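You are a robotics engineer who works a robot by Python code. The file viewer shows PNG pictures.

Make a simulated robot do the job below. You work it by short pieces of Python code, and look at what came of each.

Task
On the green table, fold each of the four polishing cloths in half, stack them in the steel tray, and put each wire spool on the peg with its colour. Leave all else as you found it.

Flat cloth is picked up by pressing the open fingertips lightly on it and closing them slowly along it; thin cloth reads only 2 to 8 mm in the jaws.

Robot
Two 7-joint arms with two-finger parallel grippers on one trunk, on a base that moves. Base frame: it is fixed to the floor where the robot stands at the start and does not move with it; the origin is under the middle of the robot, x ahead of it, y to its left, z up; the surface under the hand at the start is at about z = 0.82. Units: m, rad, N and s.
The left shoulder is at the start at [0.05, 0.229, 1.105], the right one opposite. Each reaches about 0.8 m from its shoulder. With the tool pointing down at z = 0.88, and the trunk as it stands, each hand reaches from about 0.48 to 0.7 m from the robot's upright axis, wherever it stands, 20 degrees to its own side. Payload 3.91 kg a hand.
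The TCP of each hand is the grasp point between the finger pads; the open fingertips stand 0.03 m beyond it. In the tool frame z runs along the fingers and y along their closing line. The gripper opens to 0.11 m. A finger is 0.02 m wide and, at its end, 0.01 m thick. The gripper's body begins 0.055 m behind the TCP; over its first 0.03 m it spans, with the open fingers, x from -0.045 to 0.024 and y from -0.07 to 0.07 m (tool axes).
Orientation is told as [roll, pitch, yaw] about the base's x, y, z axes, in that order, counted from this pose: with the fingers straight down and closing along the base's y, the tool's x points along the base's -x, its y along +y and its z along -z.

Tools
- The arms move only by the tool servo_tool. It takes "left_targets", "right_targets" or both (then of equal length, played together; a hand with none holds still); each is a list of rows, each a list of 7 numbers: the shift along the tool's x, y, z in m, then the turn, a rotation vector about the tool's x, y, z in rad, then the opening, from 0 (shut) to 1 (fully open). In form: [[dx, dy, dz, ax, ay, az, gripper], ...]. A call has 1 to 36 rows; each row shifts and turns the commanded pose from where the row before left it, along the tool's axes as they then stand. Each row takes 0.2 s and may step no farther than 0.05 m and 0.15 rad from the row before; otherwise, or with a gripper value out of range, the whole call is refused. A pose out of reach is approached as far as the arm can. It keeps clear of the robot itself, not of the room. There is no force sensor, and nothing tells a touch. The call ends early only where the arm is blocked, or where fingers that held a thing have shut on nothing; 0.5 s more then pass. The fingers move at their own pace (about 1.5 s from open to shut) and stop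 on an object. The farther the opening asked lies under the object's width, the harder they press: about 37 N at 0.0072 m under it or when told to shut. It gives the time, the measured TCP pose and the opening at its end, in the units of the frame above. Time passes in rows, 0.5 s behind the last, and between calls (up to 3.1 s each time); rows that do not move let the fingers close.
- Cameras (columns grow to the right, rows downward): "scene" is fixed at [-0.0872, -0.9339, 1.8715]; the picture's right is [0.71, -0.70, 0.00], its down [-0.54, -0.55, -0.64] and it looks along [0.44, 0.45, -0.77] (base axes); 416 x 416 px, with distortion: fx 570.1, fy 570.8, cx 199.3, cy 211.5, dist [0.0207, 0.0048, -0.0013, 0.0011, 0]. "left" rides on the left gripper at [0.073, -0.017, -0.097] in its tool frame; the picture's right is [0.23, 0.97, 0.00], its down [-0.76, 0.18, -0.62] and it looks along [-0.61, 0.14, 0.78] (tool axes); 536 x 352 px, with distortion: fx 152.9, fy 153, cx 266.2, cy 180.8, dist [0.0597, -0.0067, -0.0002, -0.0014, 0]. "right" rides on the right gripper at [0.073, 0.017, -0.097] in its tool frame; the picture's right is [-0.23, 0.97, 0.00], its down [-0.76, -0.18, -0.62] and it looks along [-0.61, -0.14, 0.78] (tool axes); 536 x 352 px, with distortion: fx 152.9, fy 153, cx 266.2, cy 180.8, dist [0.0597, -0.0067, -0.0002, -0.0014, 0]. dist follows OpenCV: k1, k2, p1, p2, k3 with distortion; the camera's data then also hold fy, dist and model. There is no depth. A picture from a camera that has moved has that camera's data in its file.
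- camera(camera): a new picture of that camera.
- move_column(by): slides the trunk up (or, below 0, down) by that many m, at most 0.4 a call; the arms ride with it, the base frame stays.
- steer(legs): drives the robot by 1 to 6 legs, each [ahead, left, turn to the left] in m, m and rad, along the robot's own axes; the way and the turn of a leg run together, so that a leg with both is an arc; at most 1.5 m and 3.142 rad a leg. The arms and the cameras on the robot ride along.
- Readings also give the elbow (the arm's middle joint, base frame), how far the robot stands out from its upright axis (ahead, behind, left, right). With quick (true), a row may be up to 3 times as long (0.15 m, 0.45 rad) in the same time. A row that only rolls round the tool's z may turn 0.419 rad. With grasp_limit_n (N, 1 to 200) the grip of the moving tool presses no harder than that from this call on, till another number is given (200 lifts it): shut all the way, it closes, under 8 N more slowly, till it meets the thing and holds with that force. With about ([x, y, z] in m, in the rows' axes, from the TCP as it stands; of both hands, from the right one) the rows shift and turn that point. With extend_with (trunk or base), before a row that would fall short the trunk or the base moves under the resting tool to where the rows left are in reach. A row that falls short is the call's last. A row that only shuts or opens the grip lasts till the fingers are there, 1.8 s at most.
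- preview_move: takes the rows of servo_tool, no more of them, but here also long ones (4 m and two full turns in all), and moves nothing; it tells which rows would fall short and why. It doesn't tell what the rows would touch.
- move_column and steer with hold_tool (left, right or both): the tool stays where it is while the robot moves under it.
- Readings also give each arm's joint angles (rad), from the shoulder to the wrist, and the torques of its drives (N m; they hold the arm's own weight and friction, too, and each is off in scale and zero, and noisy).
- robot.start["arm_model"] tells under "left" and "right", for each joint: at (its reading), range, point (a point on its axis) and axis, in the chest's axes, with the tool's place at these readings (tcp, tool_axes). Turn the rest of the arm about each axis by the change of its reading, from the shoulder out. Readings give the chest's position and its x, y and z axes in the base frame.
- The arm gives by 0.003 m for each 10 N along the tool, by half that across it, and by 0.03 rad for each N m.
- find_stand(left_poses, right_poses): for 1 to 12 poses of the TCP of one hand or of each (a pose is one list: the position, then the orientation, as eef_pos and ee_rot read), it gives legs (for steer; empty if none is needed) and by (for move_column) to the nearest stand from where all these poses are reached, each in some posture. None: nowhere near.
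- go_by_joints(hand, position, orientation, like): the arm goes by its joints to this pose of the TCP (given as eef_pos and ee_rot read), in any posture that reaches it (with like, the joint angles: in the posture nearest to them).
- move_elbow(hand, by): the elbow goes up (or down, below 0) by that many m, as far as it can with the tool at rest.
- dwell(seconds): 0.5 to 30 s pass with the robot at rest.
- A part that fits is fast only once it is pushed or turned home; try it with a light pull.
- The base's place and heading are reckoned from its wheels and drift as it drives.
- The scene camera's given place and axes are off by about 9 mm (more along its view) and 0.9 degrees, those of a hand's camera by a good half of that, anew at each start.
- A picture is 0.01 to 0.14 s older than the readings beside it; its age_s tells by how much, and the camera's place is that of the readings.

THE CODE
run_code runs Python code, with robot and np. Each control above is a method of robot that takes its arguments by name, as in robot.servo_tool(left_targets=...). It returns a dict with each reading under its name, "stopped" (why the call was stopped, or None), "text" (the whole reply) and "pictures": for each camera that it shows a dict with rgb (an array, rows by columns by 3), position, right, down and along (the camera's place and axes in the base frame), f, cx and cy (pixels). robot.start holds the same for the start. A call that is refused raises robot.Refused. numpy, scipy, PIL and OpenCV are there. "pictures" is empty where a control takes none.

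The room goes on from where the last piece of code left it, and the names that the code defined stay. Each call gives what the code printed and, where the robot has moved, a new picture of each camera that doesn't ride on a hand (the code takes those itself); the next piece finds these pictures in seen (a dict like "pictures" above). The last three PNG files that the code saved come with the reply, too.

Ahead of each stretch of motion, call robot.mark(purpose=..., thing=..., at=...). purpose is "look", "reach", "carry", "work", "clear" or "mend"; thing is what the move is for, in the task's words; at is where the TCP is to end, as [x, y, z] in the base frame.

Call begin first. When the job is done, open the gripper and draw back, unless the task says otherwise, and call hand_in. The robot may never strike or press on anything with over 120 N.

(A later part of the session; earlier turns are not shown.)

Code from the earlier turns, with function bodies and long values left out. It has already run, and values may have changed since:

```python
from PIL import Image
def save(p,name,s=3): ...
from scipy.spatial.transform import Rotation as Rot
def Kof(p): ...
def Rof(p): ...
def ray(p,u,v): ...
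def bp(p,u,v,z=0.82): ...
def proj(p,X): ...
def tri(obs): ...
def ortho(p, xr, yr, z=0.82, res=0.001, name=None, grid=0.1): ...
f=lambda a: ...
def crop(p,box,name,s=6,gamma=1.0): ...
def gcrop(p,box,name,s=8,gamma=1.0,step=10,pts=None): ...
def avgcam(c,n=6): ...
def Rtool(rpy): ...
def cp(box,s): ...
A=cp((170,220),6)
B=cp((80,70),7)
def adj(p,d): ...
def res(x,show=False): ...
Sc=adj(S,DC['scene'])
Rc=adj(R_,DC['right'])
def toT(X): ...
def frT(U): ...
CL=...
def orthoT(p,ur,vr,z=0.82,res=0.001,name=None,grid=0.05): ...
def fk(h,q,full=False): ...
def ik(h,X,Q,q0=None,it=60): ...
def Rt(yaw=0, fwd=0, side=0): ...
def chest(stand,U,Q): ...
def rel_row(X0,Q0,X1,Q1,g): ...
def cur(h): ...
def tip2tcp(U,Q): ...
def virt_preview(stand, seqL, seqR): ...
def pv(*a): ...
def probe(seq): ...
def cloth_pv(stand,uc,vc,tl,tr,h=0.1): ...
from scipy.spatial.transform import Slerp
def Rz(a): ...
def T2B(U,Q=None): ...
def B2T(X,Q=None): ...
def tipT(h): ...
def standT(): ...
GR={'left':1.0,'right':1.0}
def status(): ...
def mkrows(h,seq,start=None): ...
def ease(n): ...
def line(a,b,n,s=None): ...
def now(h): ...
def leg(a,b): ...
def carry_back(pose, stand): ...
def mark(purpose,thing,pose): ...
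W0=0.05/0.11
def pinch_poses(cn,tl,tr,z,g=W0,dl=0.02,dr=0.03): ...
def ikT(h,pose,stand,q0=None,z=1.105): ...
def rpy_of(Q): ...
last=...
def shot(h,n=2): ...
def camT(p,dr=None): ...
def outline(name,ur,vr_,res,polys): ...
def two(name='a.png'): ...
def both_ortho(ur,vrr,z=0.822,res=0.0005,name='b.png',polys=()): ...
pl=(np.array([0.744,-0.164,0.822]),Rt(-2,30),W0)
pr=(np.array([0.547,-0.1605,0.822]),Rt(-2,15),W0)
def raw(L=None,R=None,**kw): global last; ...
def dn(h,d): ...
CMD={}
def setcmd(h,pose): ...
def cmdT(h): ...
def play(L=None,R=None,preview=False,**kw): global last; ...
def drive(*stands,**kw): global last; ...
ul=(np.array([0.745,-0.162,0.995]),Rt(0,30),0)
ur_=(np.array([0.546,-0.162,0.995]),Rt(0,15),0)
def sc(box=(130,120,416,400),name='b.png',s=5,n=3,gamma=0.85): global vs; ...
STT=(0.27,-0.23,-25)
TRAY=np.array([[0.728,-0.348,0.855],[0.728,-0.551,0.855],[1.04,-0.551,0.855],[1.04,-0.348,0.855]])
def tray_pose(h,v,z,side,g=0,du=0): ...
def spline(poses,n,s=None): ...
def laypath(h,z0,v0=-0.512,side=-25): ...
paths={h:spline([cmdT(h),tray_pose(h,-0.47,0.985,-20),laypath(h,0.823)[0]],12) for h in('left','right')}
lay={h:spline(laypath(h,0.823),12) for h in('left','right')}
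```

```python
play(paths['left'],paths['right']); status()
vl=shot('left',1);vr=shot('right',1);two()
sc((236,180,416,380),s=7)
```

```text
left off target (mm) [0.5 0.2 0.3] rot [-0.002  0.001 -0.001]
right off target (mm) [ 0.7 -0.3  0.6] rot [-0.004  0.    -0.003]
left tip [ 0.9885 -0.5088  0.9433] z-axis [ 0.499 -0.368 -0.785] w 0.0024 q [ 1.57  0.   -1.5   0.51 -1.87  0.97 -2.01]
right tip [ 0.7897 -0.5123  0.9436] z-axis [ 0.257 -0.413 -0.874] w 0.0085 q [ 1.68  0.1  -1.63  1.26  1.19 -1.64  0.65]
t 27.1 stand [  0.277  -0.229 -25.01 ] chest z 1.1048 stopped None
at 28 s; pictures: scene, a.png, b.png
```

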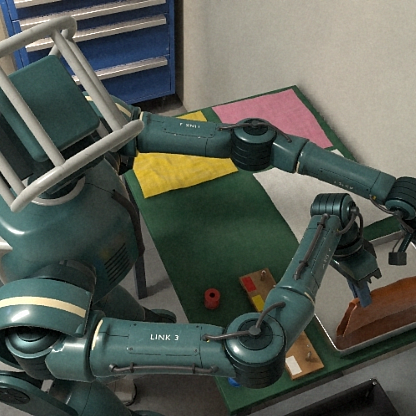

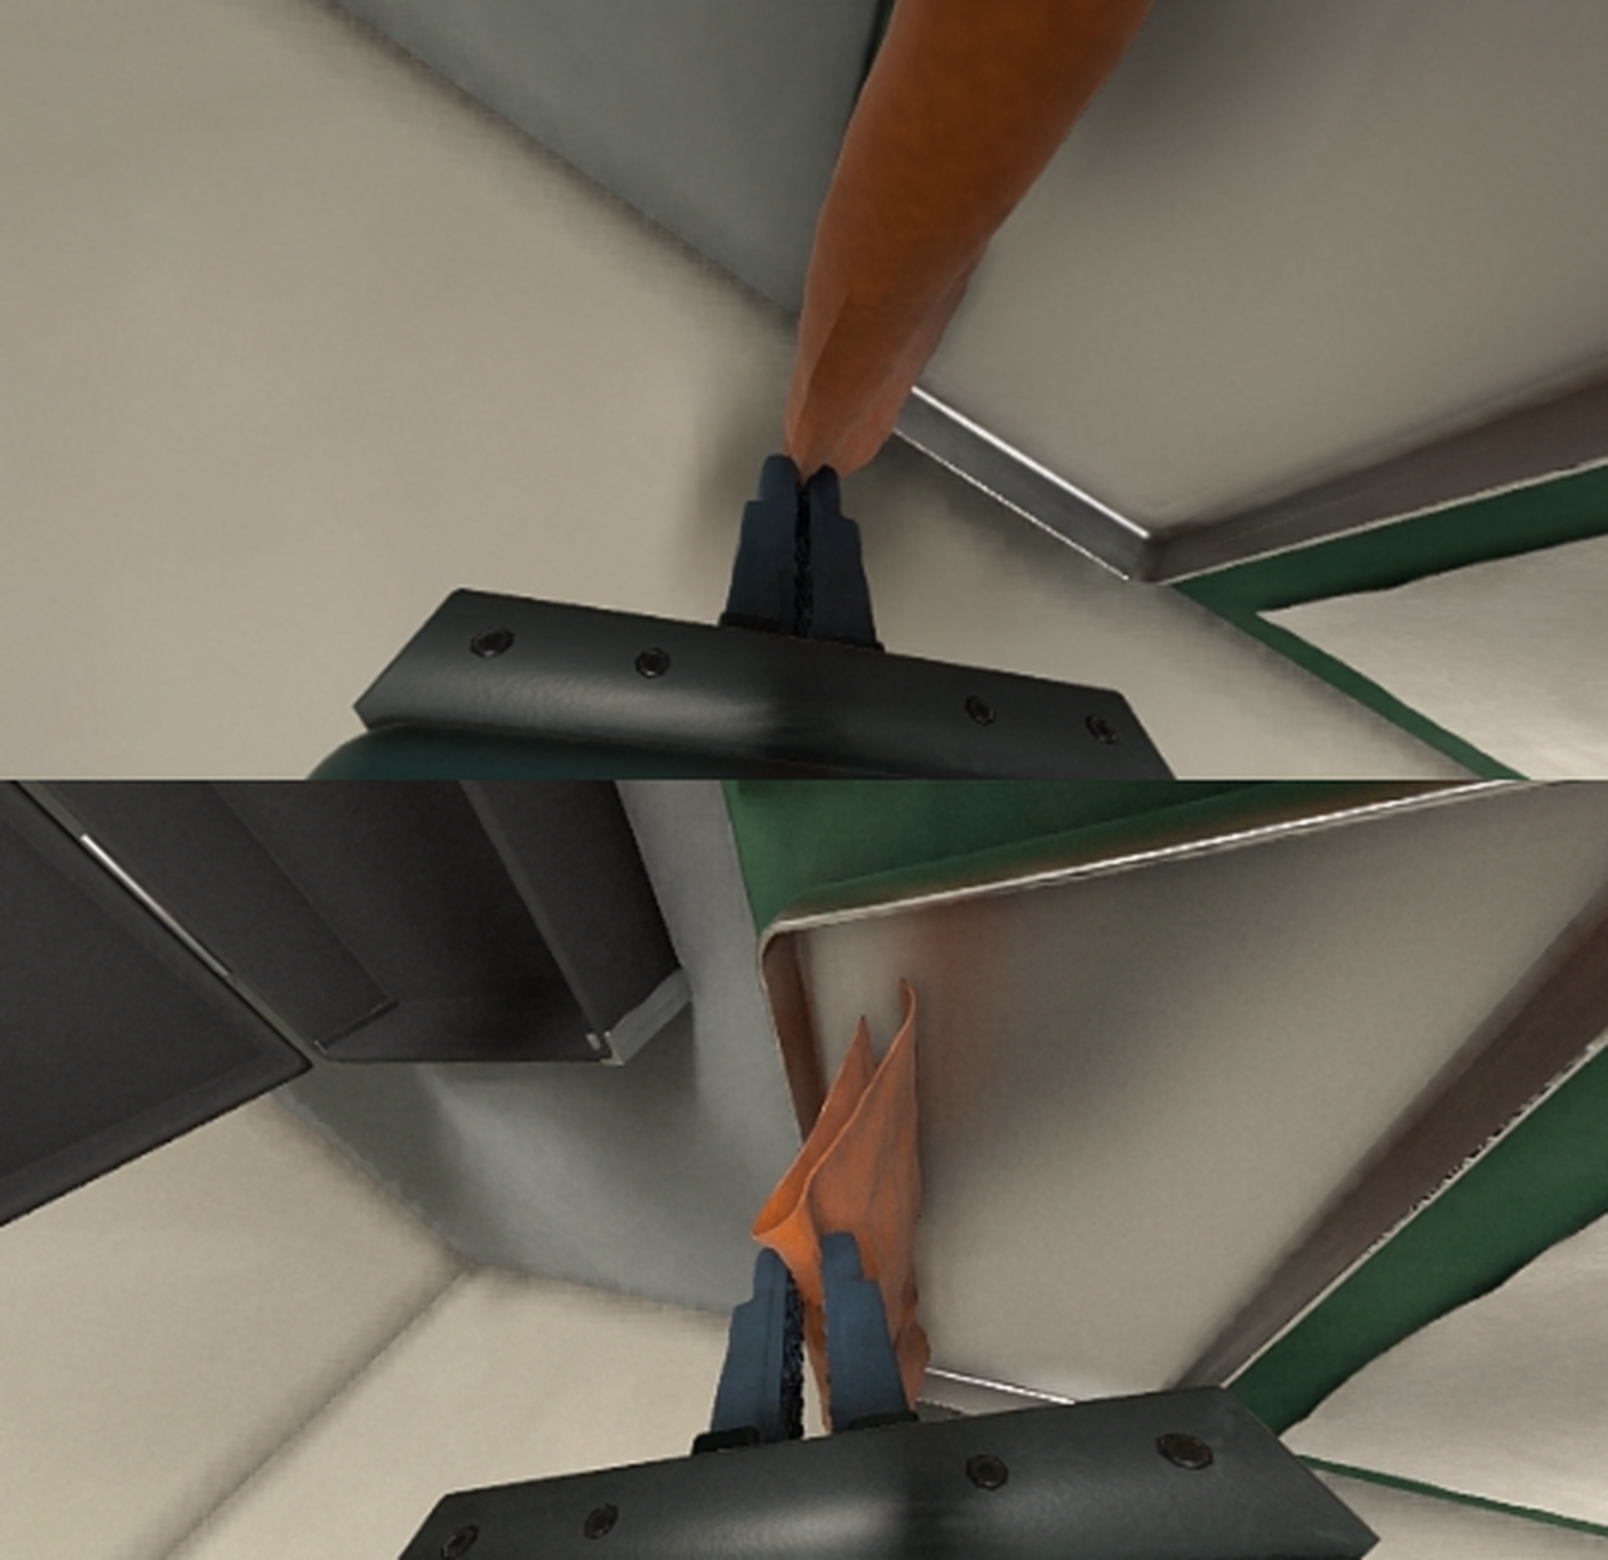

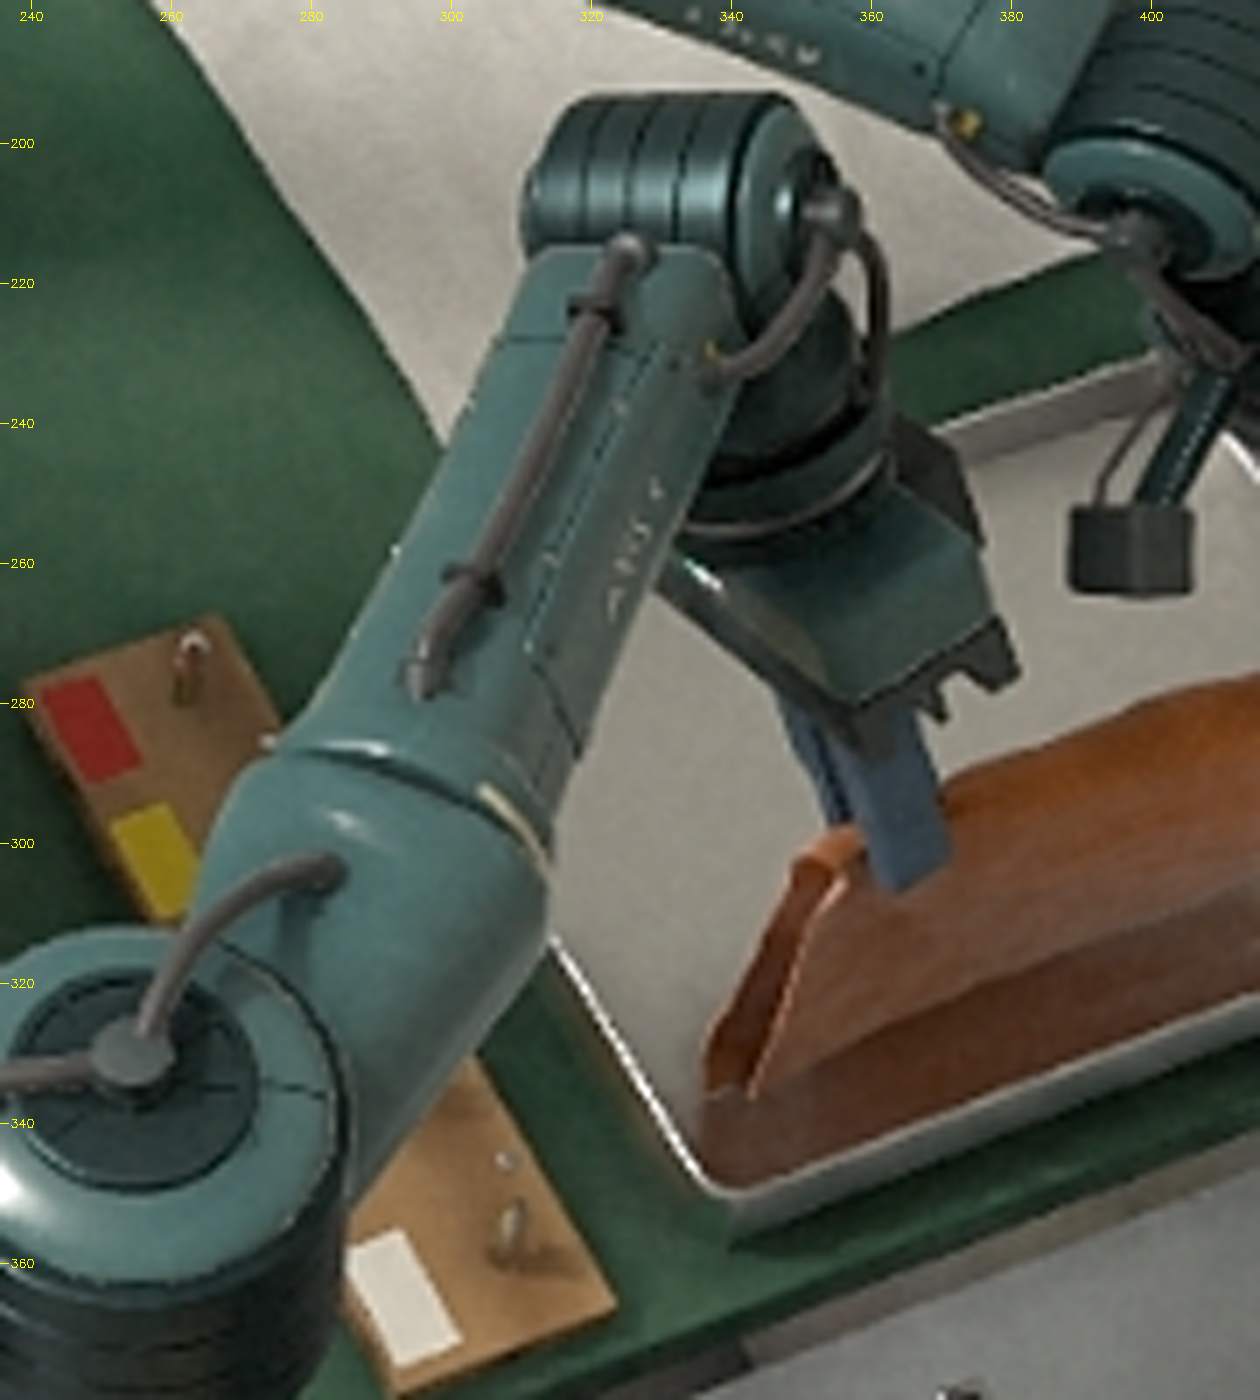

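```python
def laypath(h,z0,v0=-0.512,side=-25,du=0):
    return [tray_pose(h,v0+dv,z0+hh,side,du=du*min(1,dv/0.04)) for dv,hh in[(0,0.12),(0.02,0.108),(0.045,0.09),(0.072,0.064),(0.095,0.037),(0.112,0.015)]]
lay={h:spline(laypath(h,0.823,du=0.002),12) for h in('left','right')}
play(lay['left'],lay['right']); status()
vl=shot('left',1);vr=shot('right',1);two()
sc((236,180,416,380),s=7)
```

```text
left off target (mm) [-0.6  0.1  0.3] rot [-0.002  0.002 -0.003]
right off target (mm) [ 0.5 -0.4  0.2] rot [-0.     0.001 -0.001]
left tip [ 0.9894 -0.3969  0.8383] z-axis [ 0.498 -0.369 -0.785] w 0.0024 q [ 1.41  0.44 -1.59  1.07 -2.02  0.84 -1.79]
right tip [ 0.7915 -0.4004  0.8382] z-axis [ 0.258 -0.409 -0.875] w 0.0085 q [ 1.5  -0.19 -1.73  1.1   1.09 -1.56  0.83]
t 31.1 stand [  0.277  -0.229 -25.01 ] chest z 1.1038 stopped None
at 31 s; pictures: scene, a.png, b.png
```

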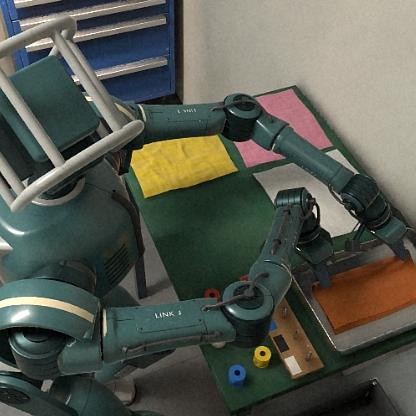

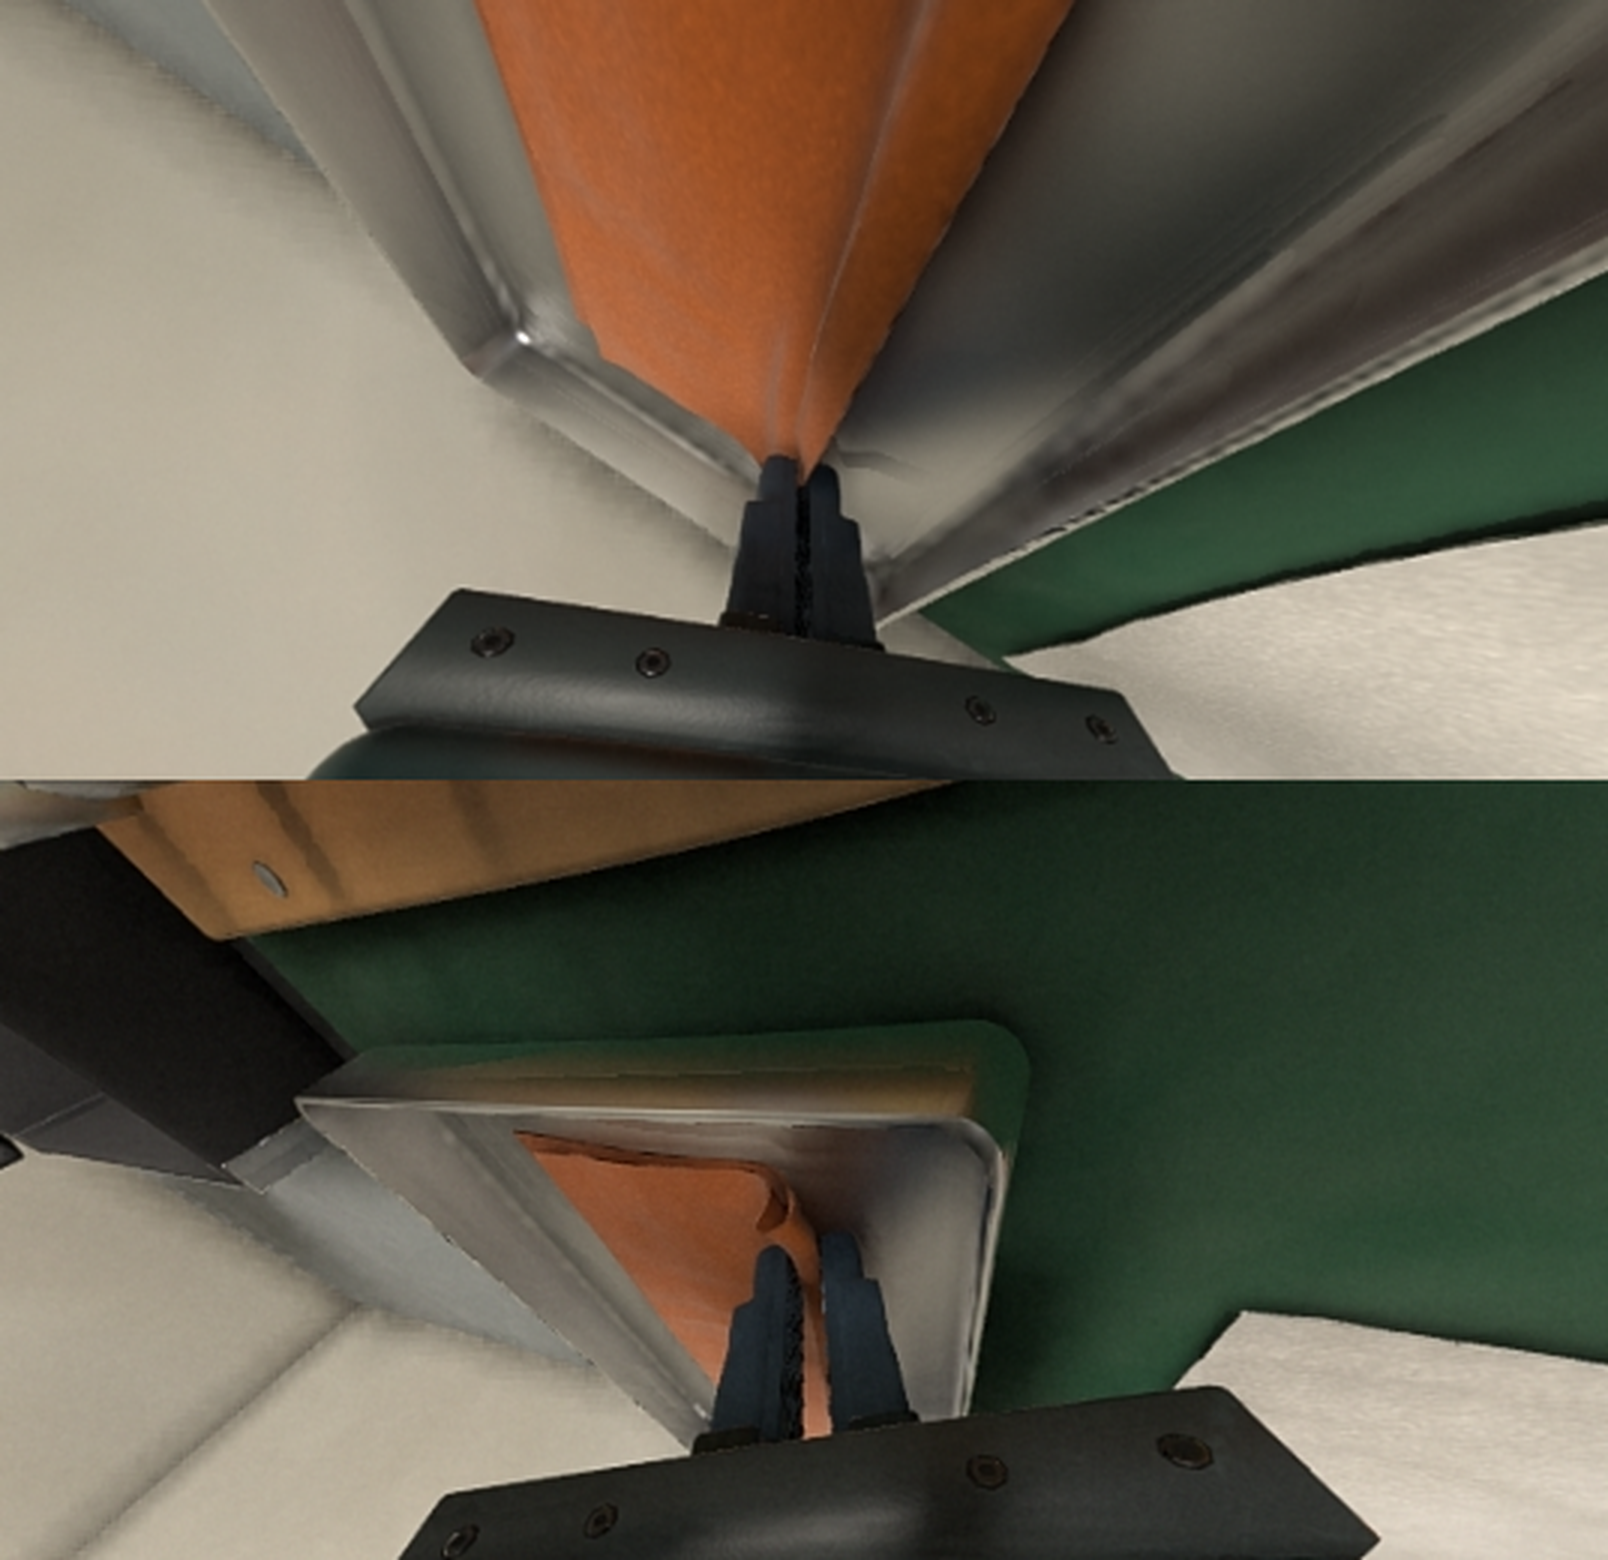

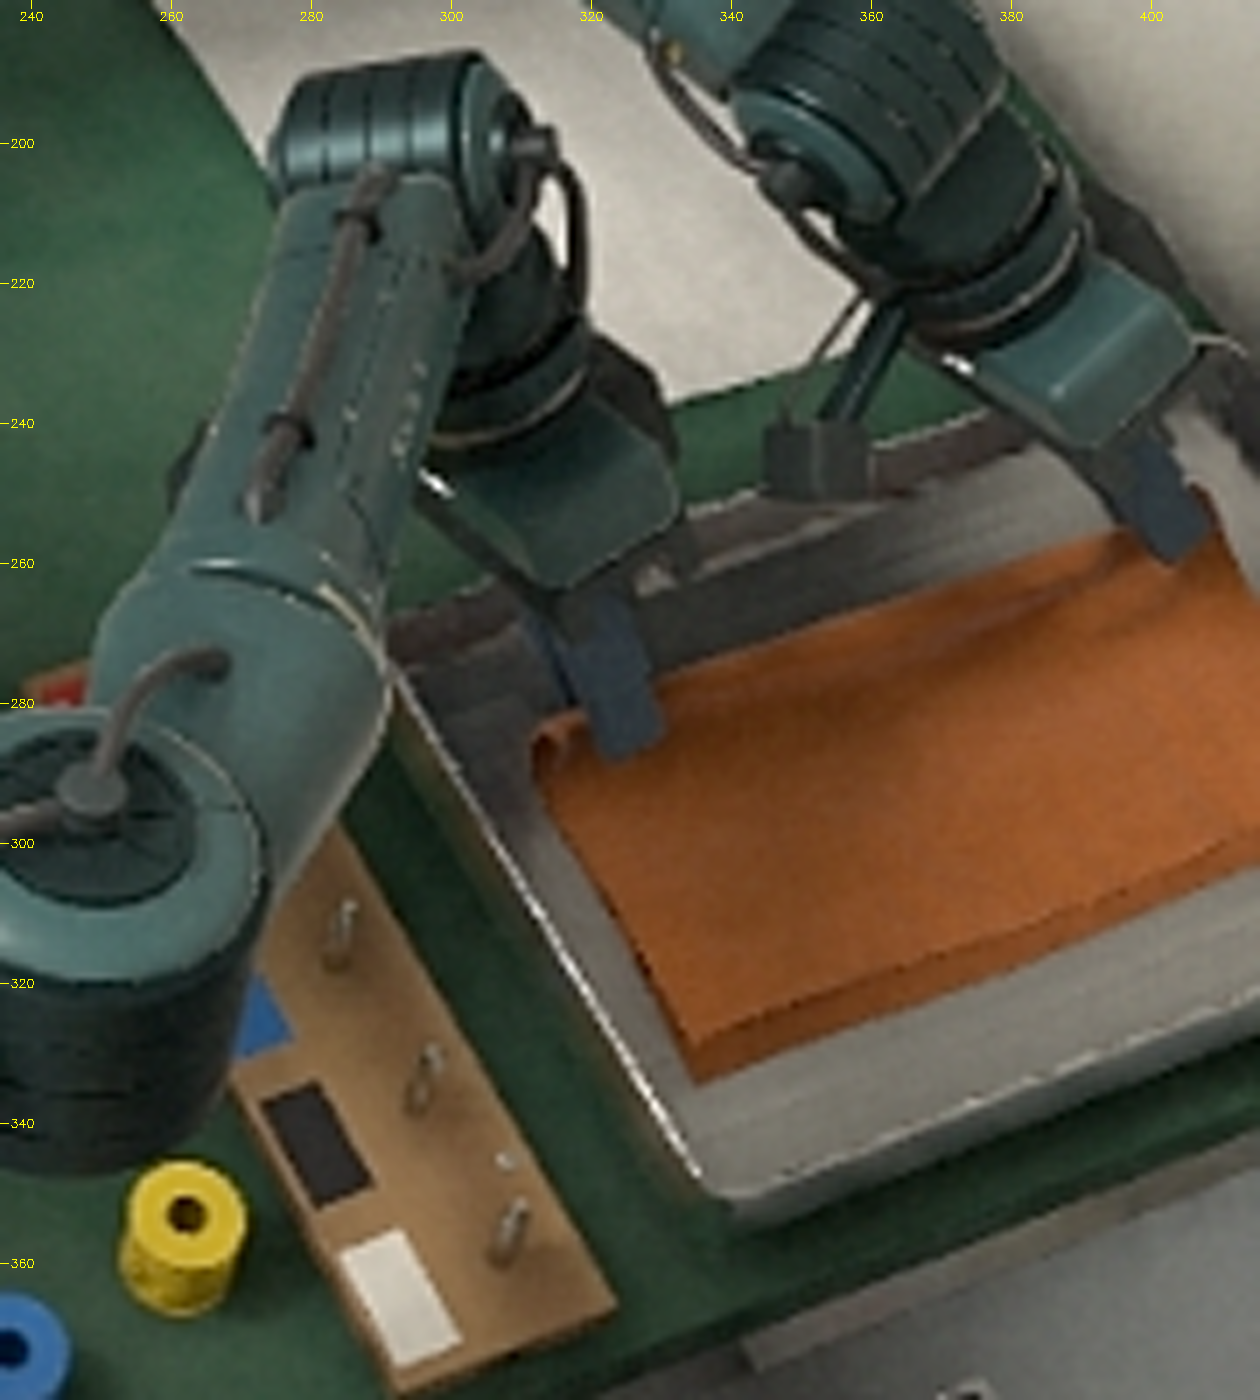

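```python
SW=(0.275,-0.09,-25)
hl,hr=pinch_poses('white',30,18,0.925,dl=0.024,dr=0.028)
def release_path(h,goal,n=8):
    U,Q,g=cmdT(h); w=0.024/0.11
    s=[(U+[0,0,0.002],Q,0.014/0.11),(U+[0,0,0.004],Q,w),(U+[0,0,0.004],Q,w)]
    a=s[-1]; mid=(a[0]+[-0.006,0.016,0.04],Q,w+0.03)
    return s+spline([a,mid,goal],n)
gl,gr=carry_back(hl,SW),carry_back(hr,SW)
Ls,Rs=release_path('left',gl),release_path('right',gr)
ext=lambda g:[(g[0]-[0,0,0.035*i],g[1],g[2]) for i in(1,2,3,2,1,0,-1,-2)]
print(play(Ls+ext(gl),Rs+ext(gr),preview=True))
mark('clear','orange polishing cloth',gr)
play(Ls,Rs); status()
vl=shot('left',1);vr=shot('right',1);two()
sc((236,180,416,380),s=7)
```

```text
every row is in reach
left off target (mm) [-0.1 -0.9 -0.1] rot [-0.002  0.004 -0.004]
right off target (mm) [ 0.4 -0.   0.5] rot [-0.002  0.    -0.001]
left tip [ 1.0218 -0.301   0.9249] z-axis [ 0.497  0.002 -0.868] w 0.0507 q [ 1.63  0.44 -1.66  0.96 -1.93  1.26 -2.09]
right tip [ 0.8241 -0.3024  0.9255] z-axis [ 0.309  0.001 -0.951] w 0.0507 q [ 1.55 -0.26 -1.43  0.96  1.25 -1.46  0.76]
t 34.3 stand [  0.277  -0.229 -25.01 ] chest z 1.1062 stopped None
at 34 s; pictures: scene, a.png, b.png
```

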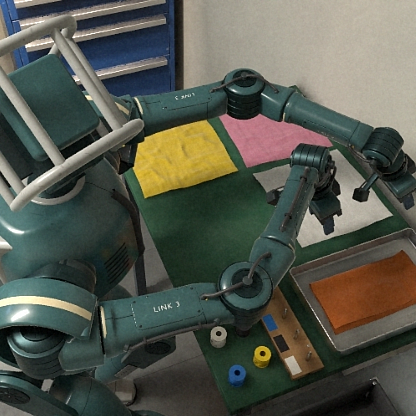

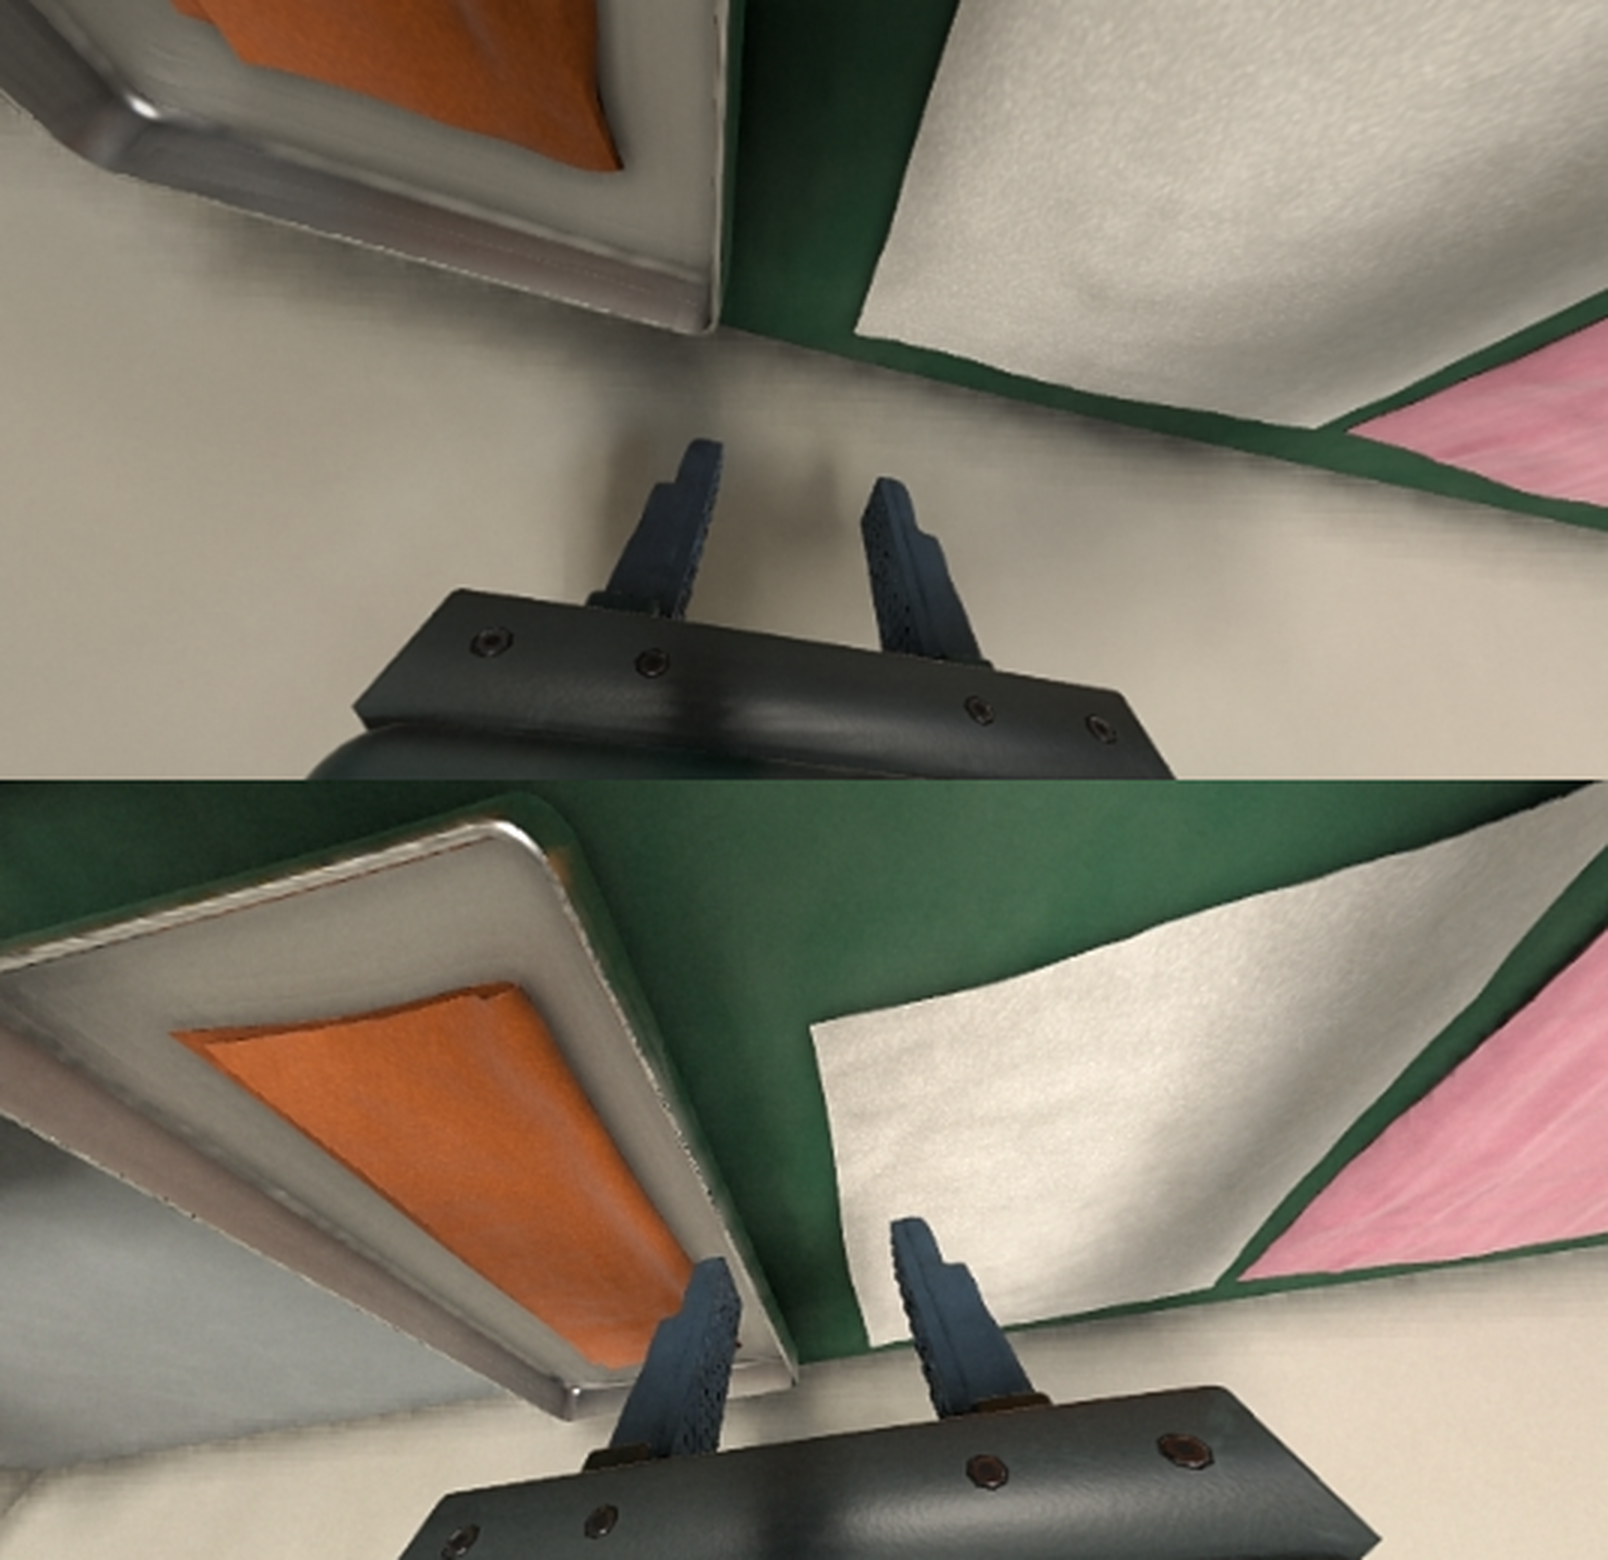

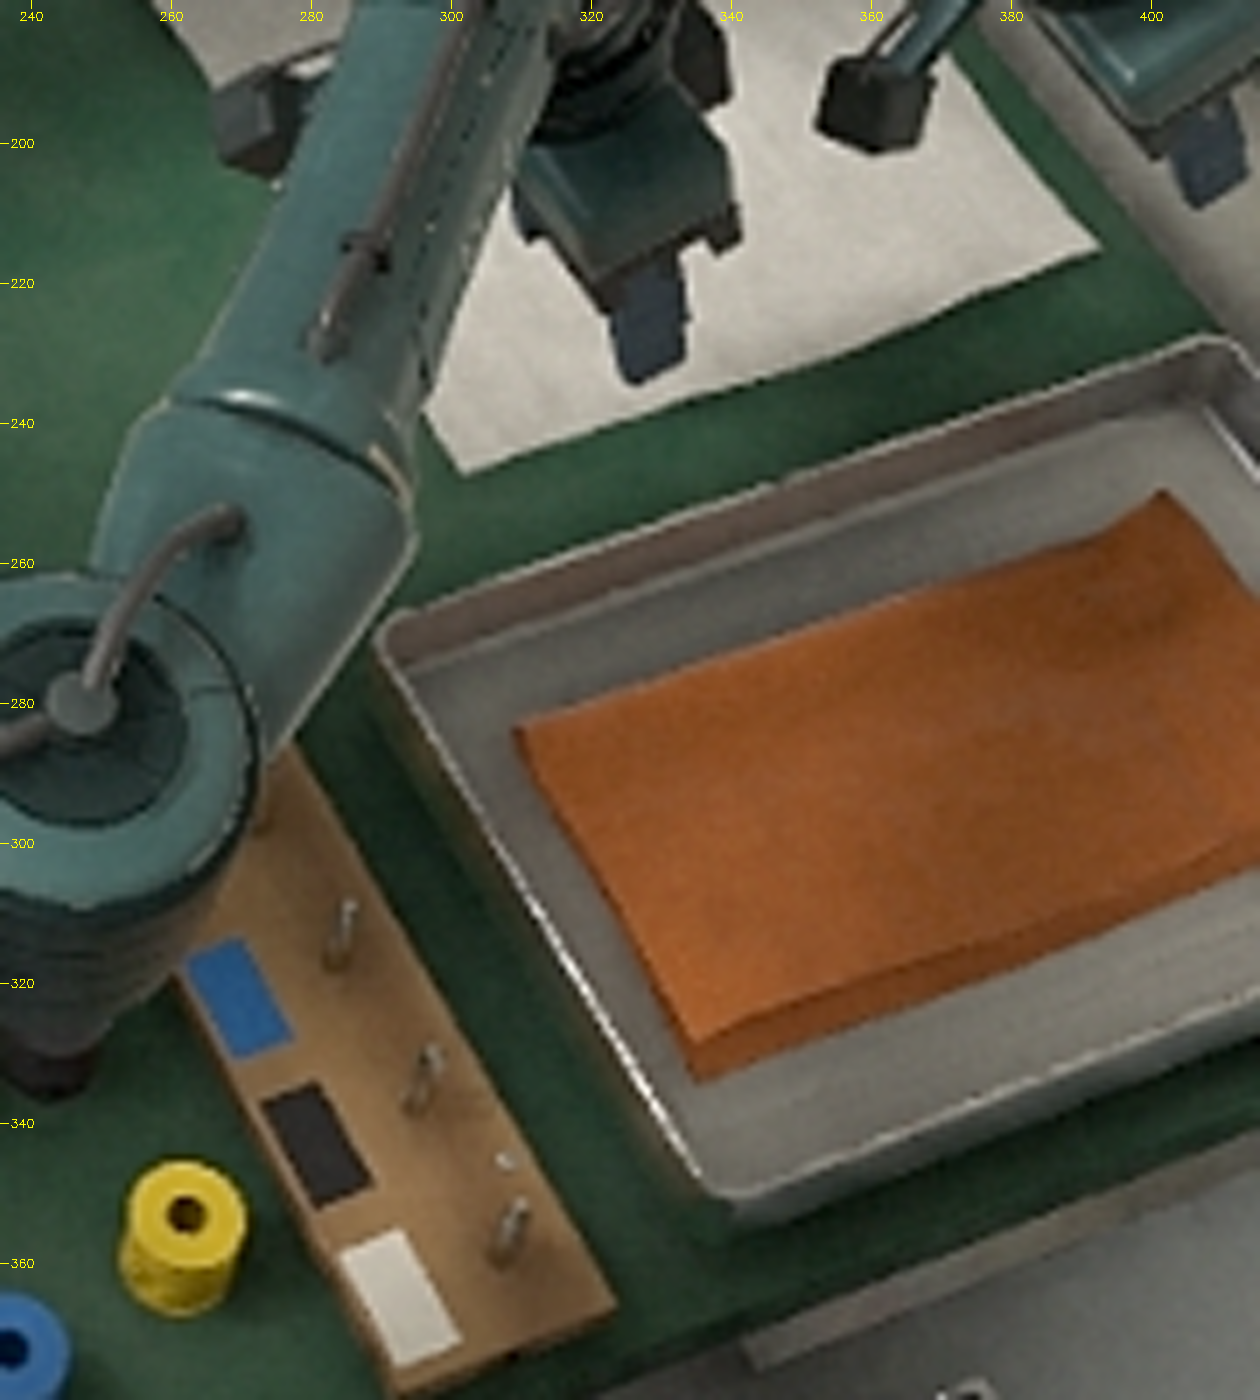

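```python
def tray_view(z,name='c.png',ps=None):
    ims=[]
    for p in (ps or (vs,vl,vr)):
        ortho(camT(p),(0.71,1.06),(-0.57,-0.33),z,0.0004,'tmp.jpg',0.05); ims.append(np.array(Image.open('tmp.jpg')))
    Image.fromarray(np.hstack(ims)).save(name)
tray_view(0.826)
mark('reach','white polishing cloth',hr)
drive(SW); status()
vl=shot('left');vr=shot('right')
both_ortho((0.75,1.1),(-0.35,0.03),polys=CL.values())
```

```text
left tip [ 1.0206 -0.161   0.9249] z-axis [ 0.497  0.003 -0.868] w 0.0507 q [ 1.63  0.44 -1.66  0.96 -1.93  1.26 -2.09]
right tip [ 0.8227 -0.1632  0.9253] z-axis [ 0.307  0.001 -0.952] w 0.0507 q [ 1.55 -0.26 -1.43  0.96  1.25 -1.46  0.76]
t 36.2 stand [  0.27   -0.093 -24.895] chest z 1.1061 stopped None
at 36 s; pictures: scene, c.png, b.png
```

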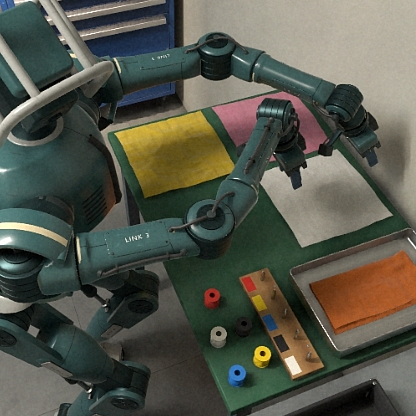

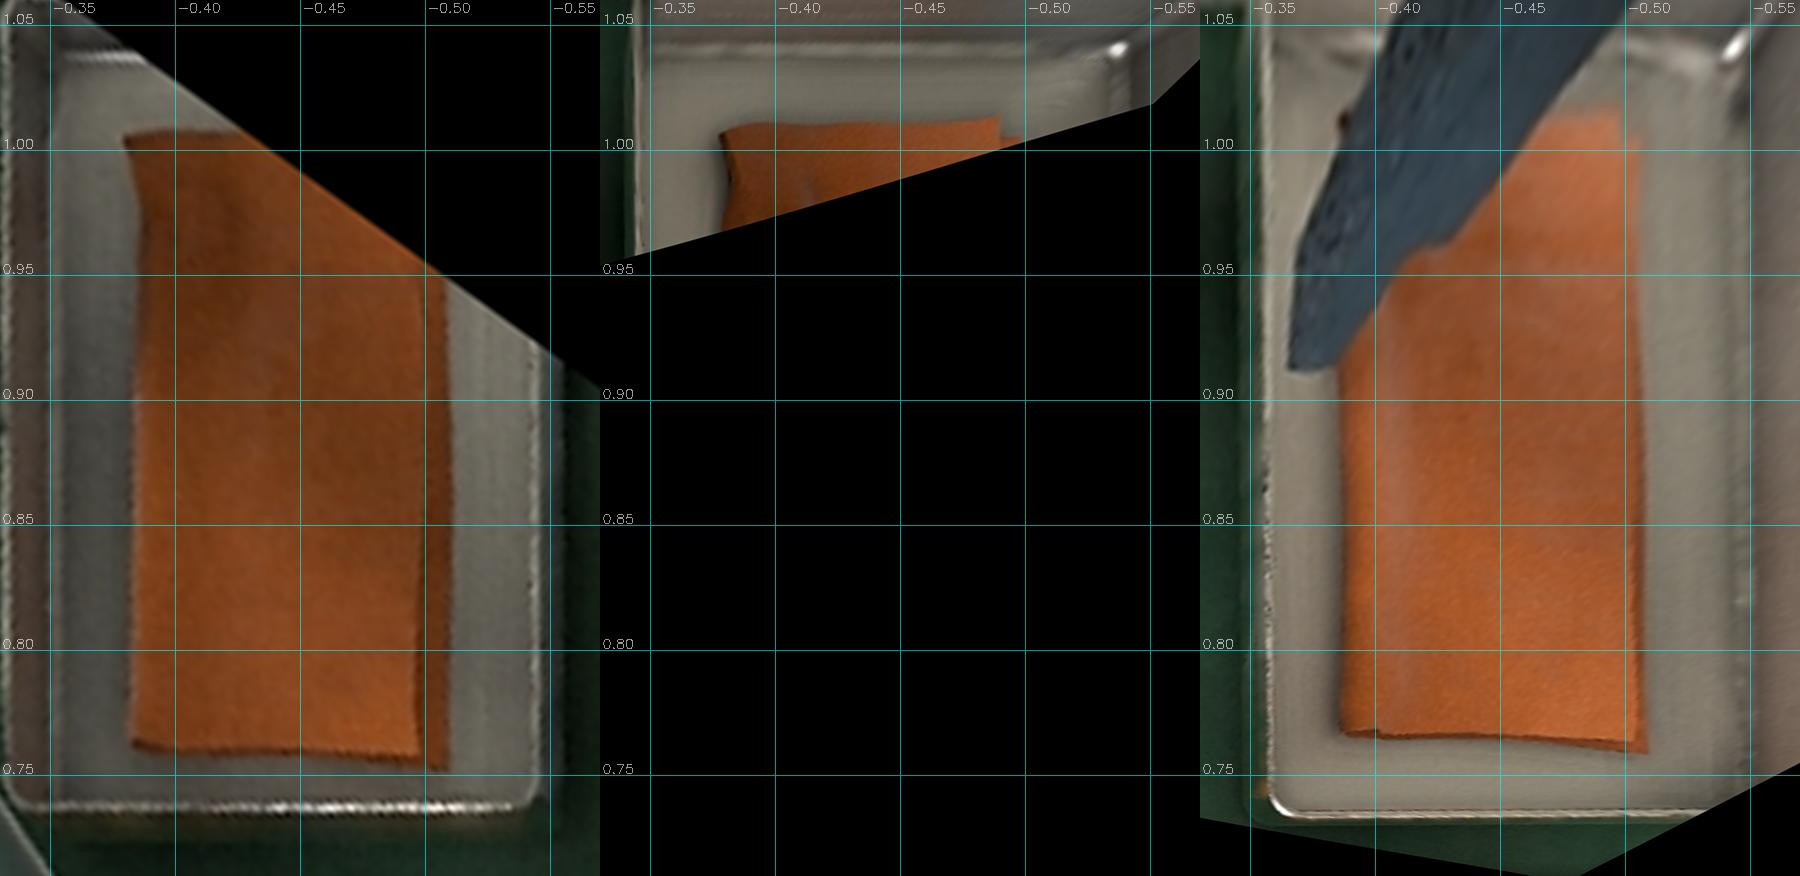

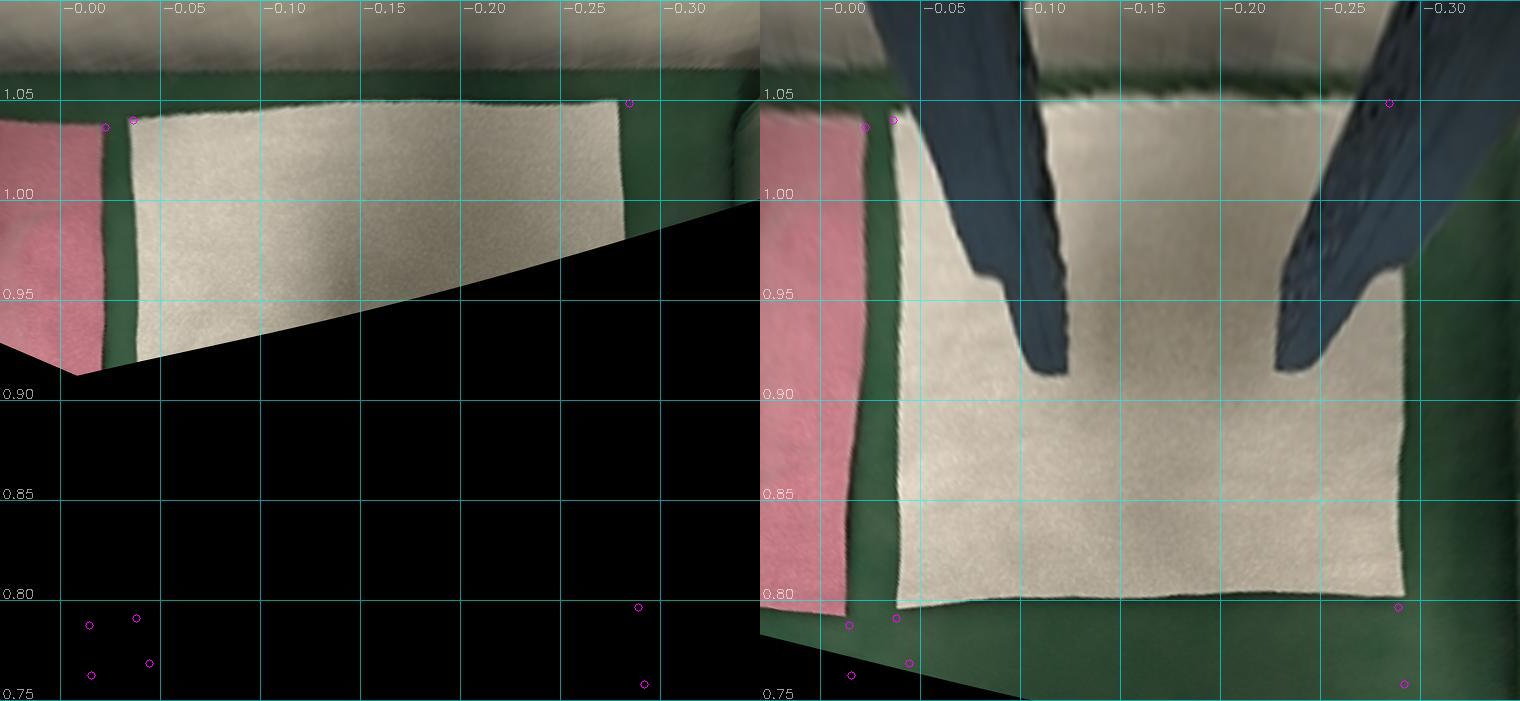

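```python
def press(pl,pr):
    s={}
    for h,p in(('left',pl),('right',pr)):
        a=(p[0]+[0,0,0.014],p[1],p[2]); s[h]=line(cmdT(h),a,5,s=np.array([0.12,0.36,0.64,0.86,1]))+line(a,p,3,s=np.array([0.5,0.82,1]))
    t0=(last['left_joint torques'][0],last['right_joint torques'][0])
    play(s['left'],s['right']); print('shoulder torque',t0,(last['left_joint torques'][0],last['right_joint torques'][0]))
pl=(np.array([1.028,-0.155,0.820]),Rt(1,30),W0); pr=(np.array([0.830,-0.1615,0.822]),Rt(1,18),W0)
mark('reach','white polishing cloth',pr)
press(pl,pr); status()
vl=shot('left',1);vr=shot('right',1);two()
both_ortho((0.75,1.1),(-0.35,0.03),polys=CL.values())
```

```text
left off target (mm) [-0.8  0.2  4. ] rot [ 0.    -0.005  0.   ]
right off target (mm) [0.1 0.8 4. ] rot [-0.002 -0.004 -0.001]
shoulder torque (17.59, 20.07) (13.54, 15.22)
left tip [ 1.0272 -0.1548  0.824 ] z-axis [ 0.505  0.009 -0.863] w 0.0493 q [ 1.46  0.4  -1.71  0.87 -2.    1.08 -2.05]
right tip [ 0.8301 -0.1607  0.826 ] z-axis [ 0.313  0.003 -0.95 ] w 0.0503 q [ 1.37 -0.3  -1.51  0.86  1.14 -1.3   0.73]
t 38.2 stand [  0.27   -0.093 -24.895] chest z 1.1063 stopped None
at 38 s; pictures: scene, a.png, b.png
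```

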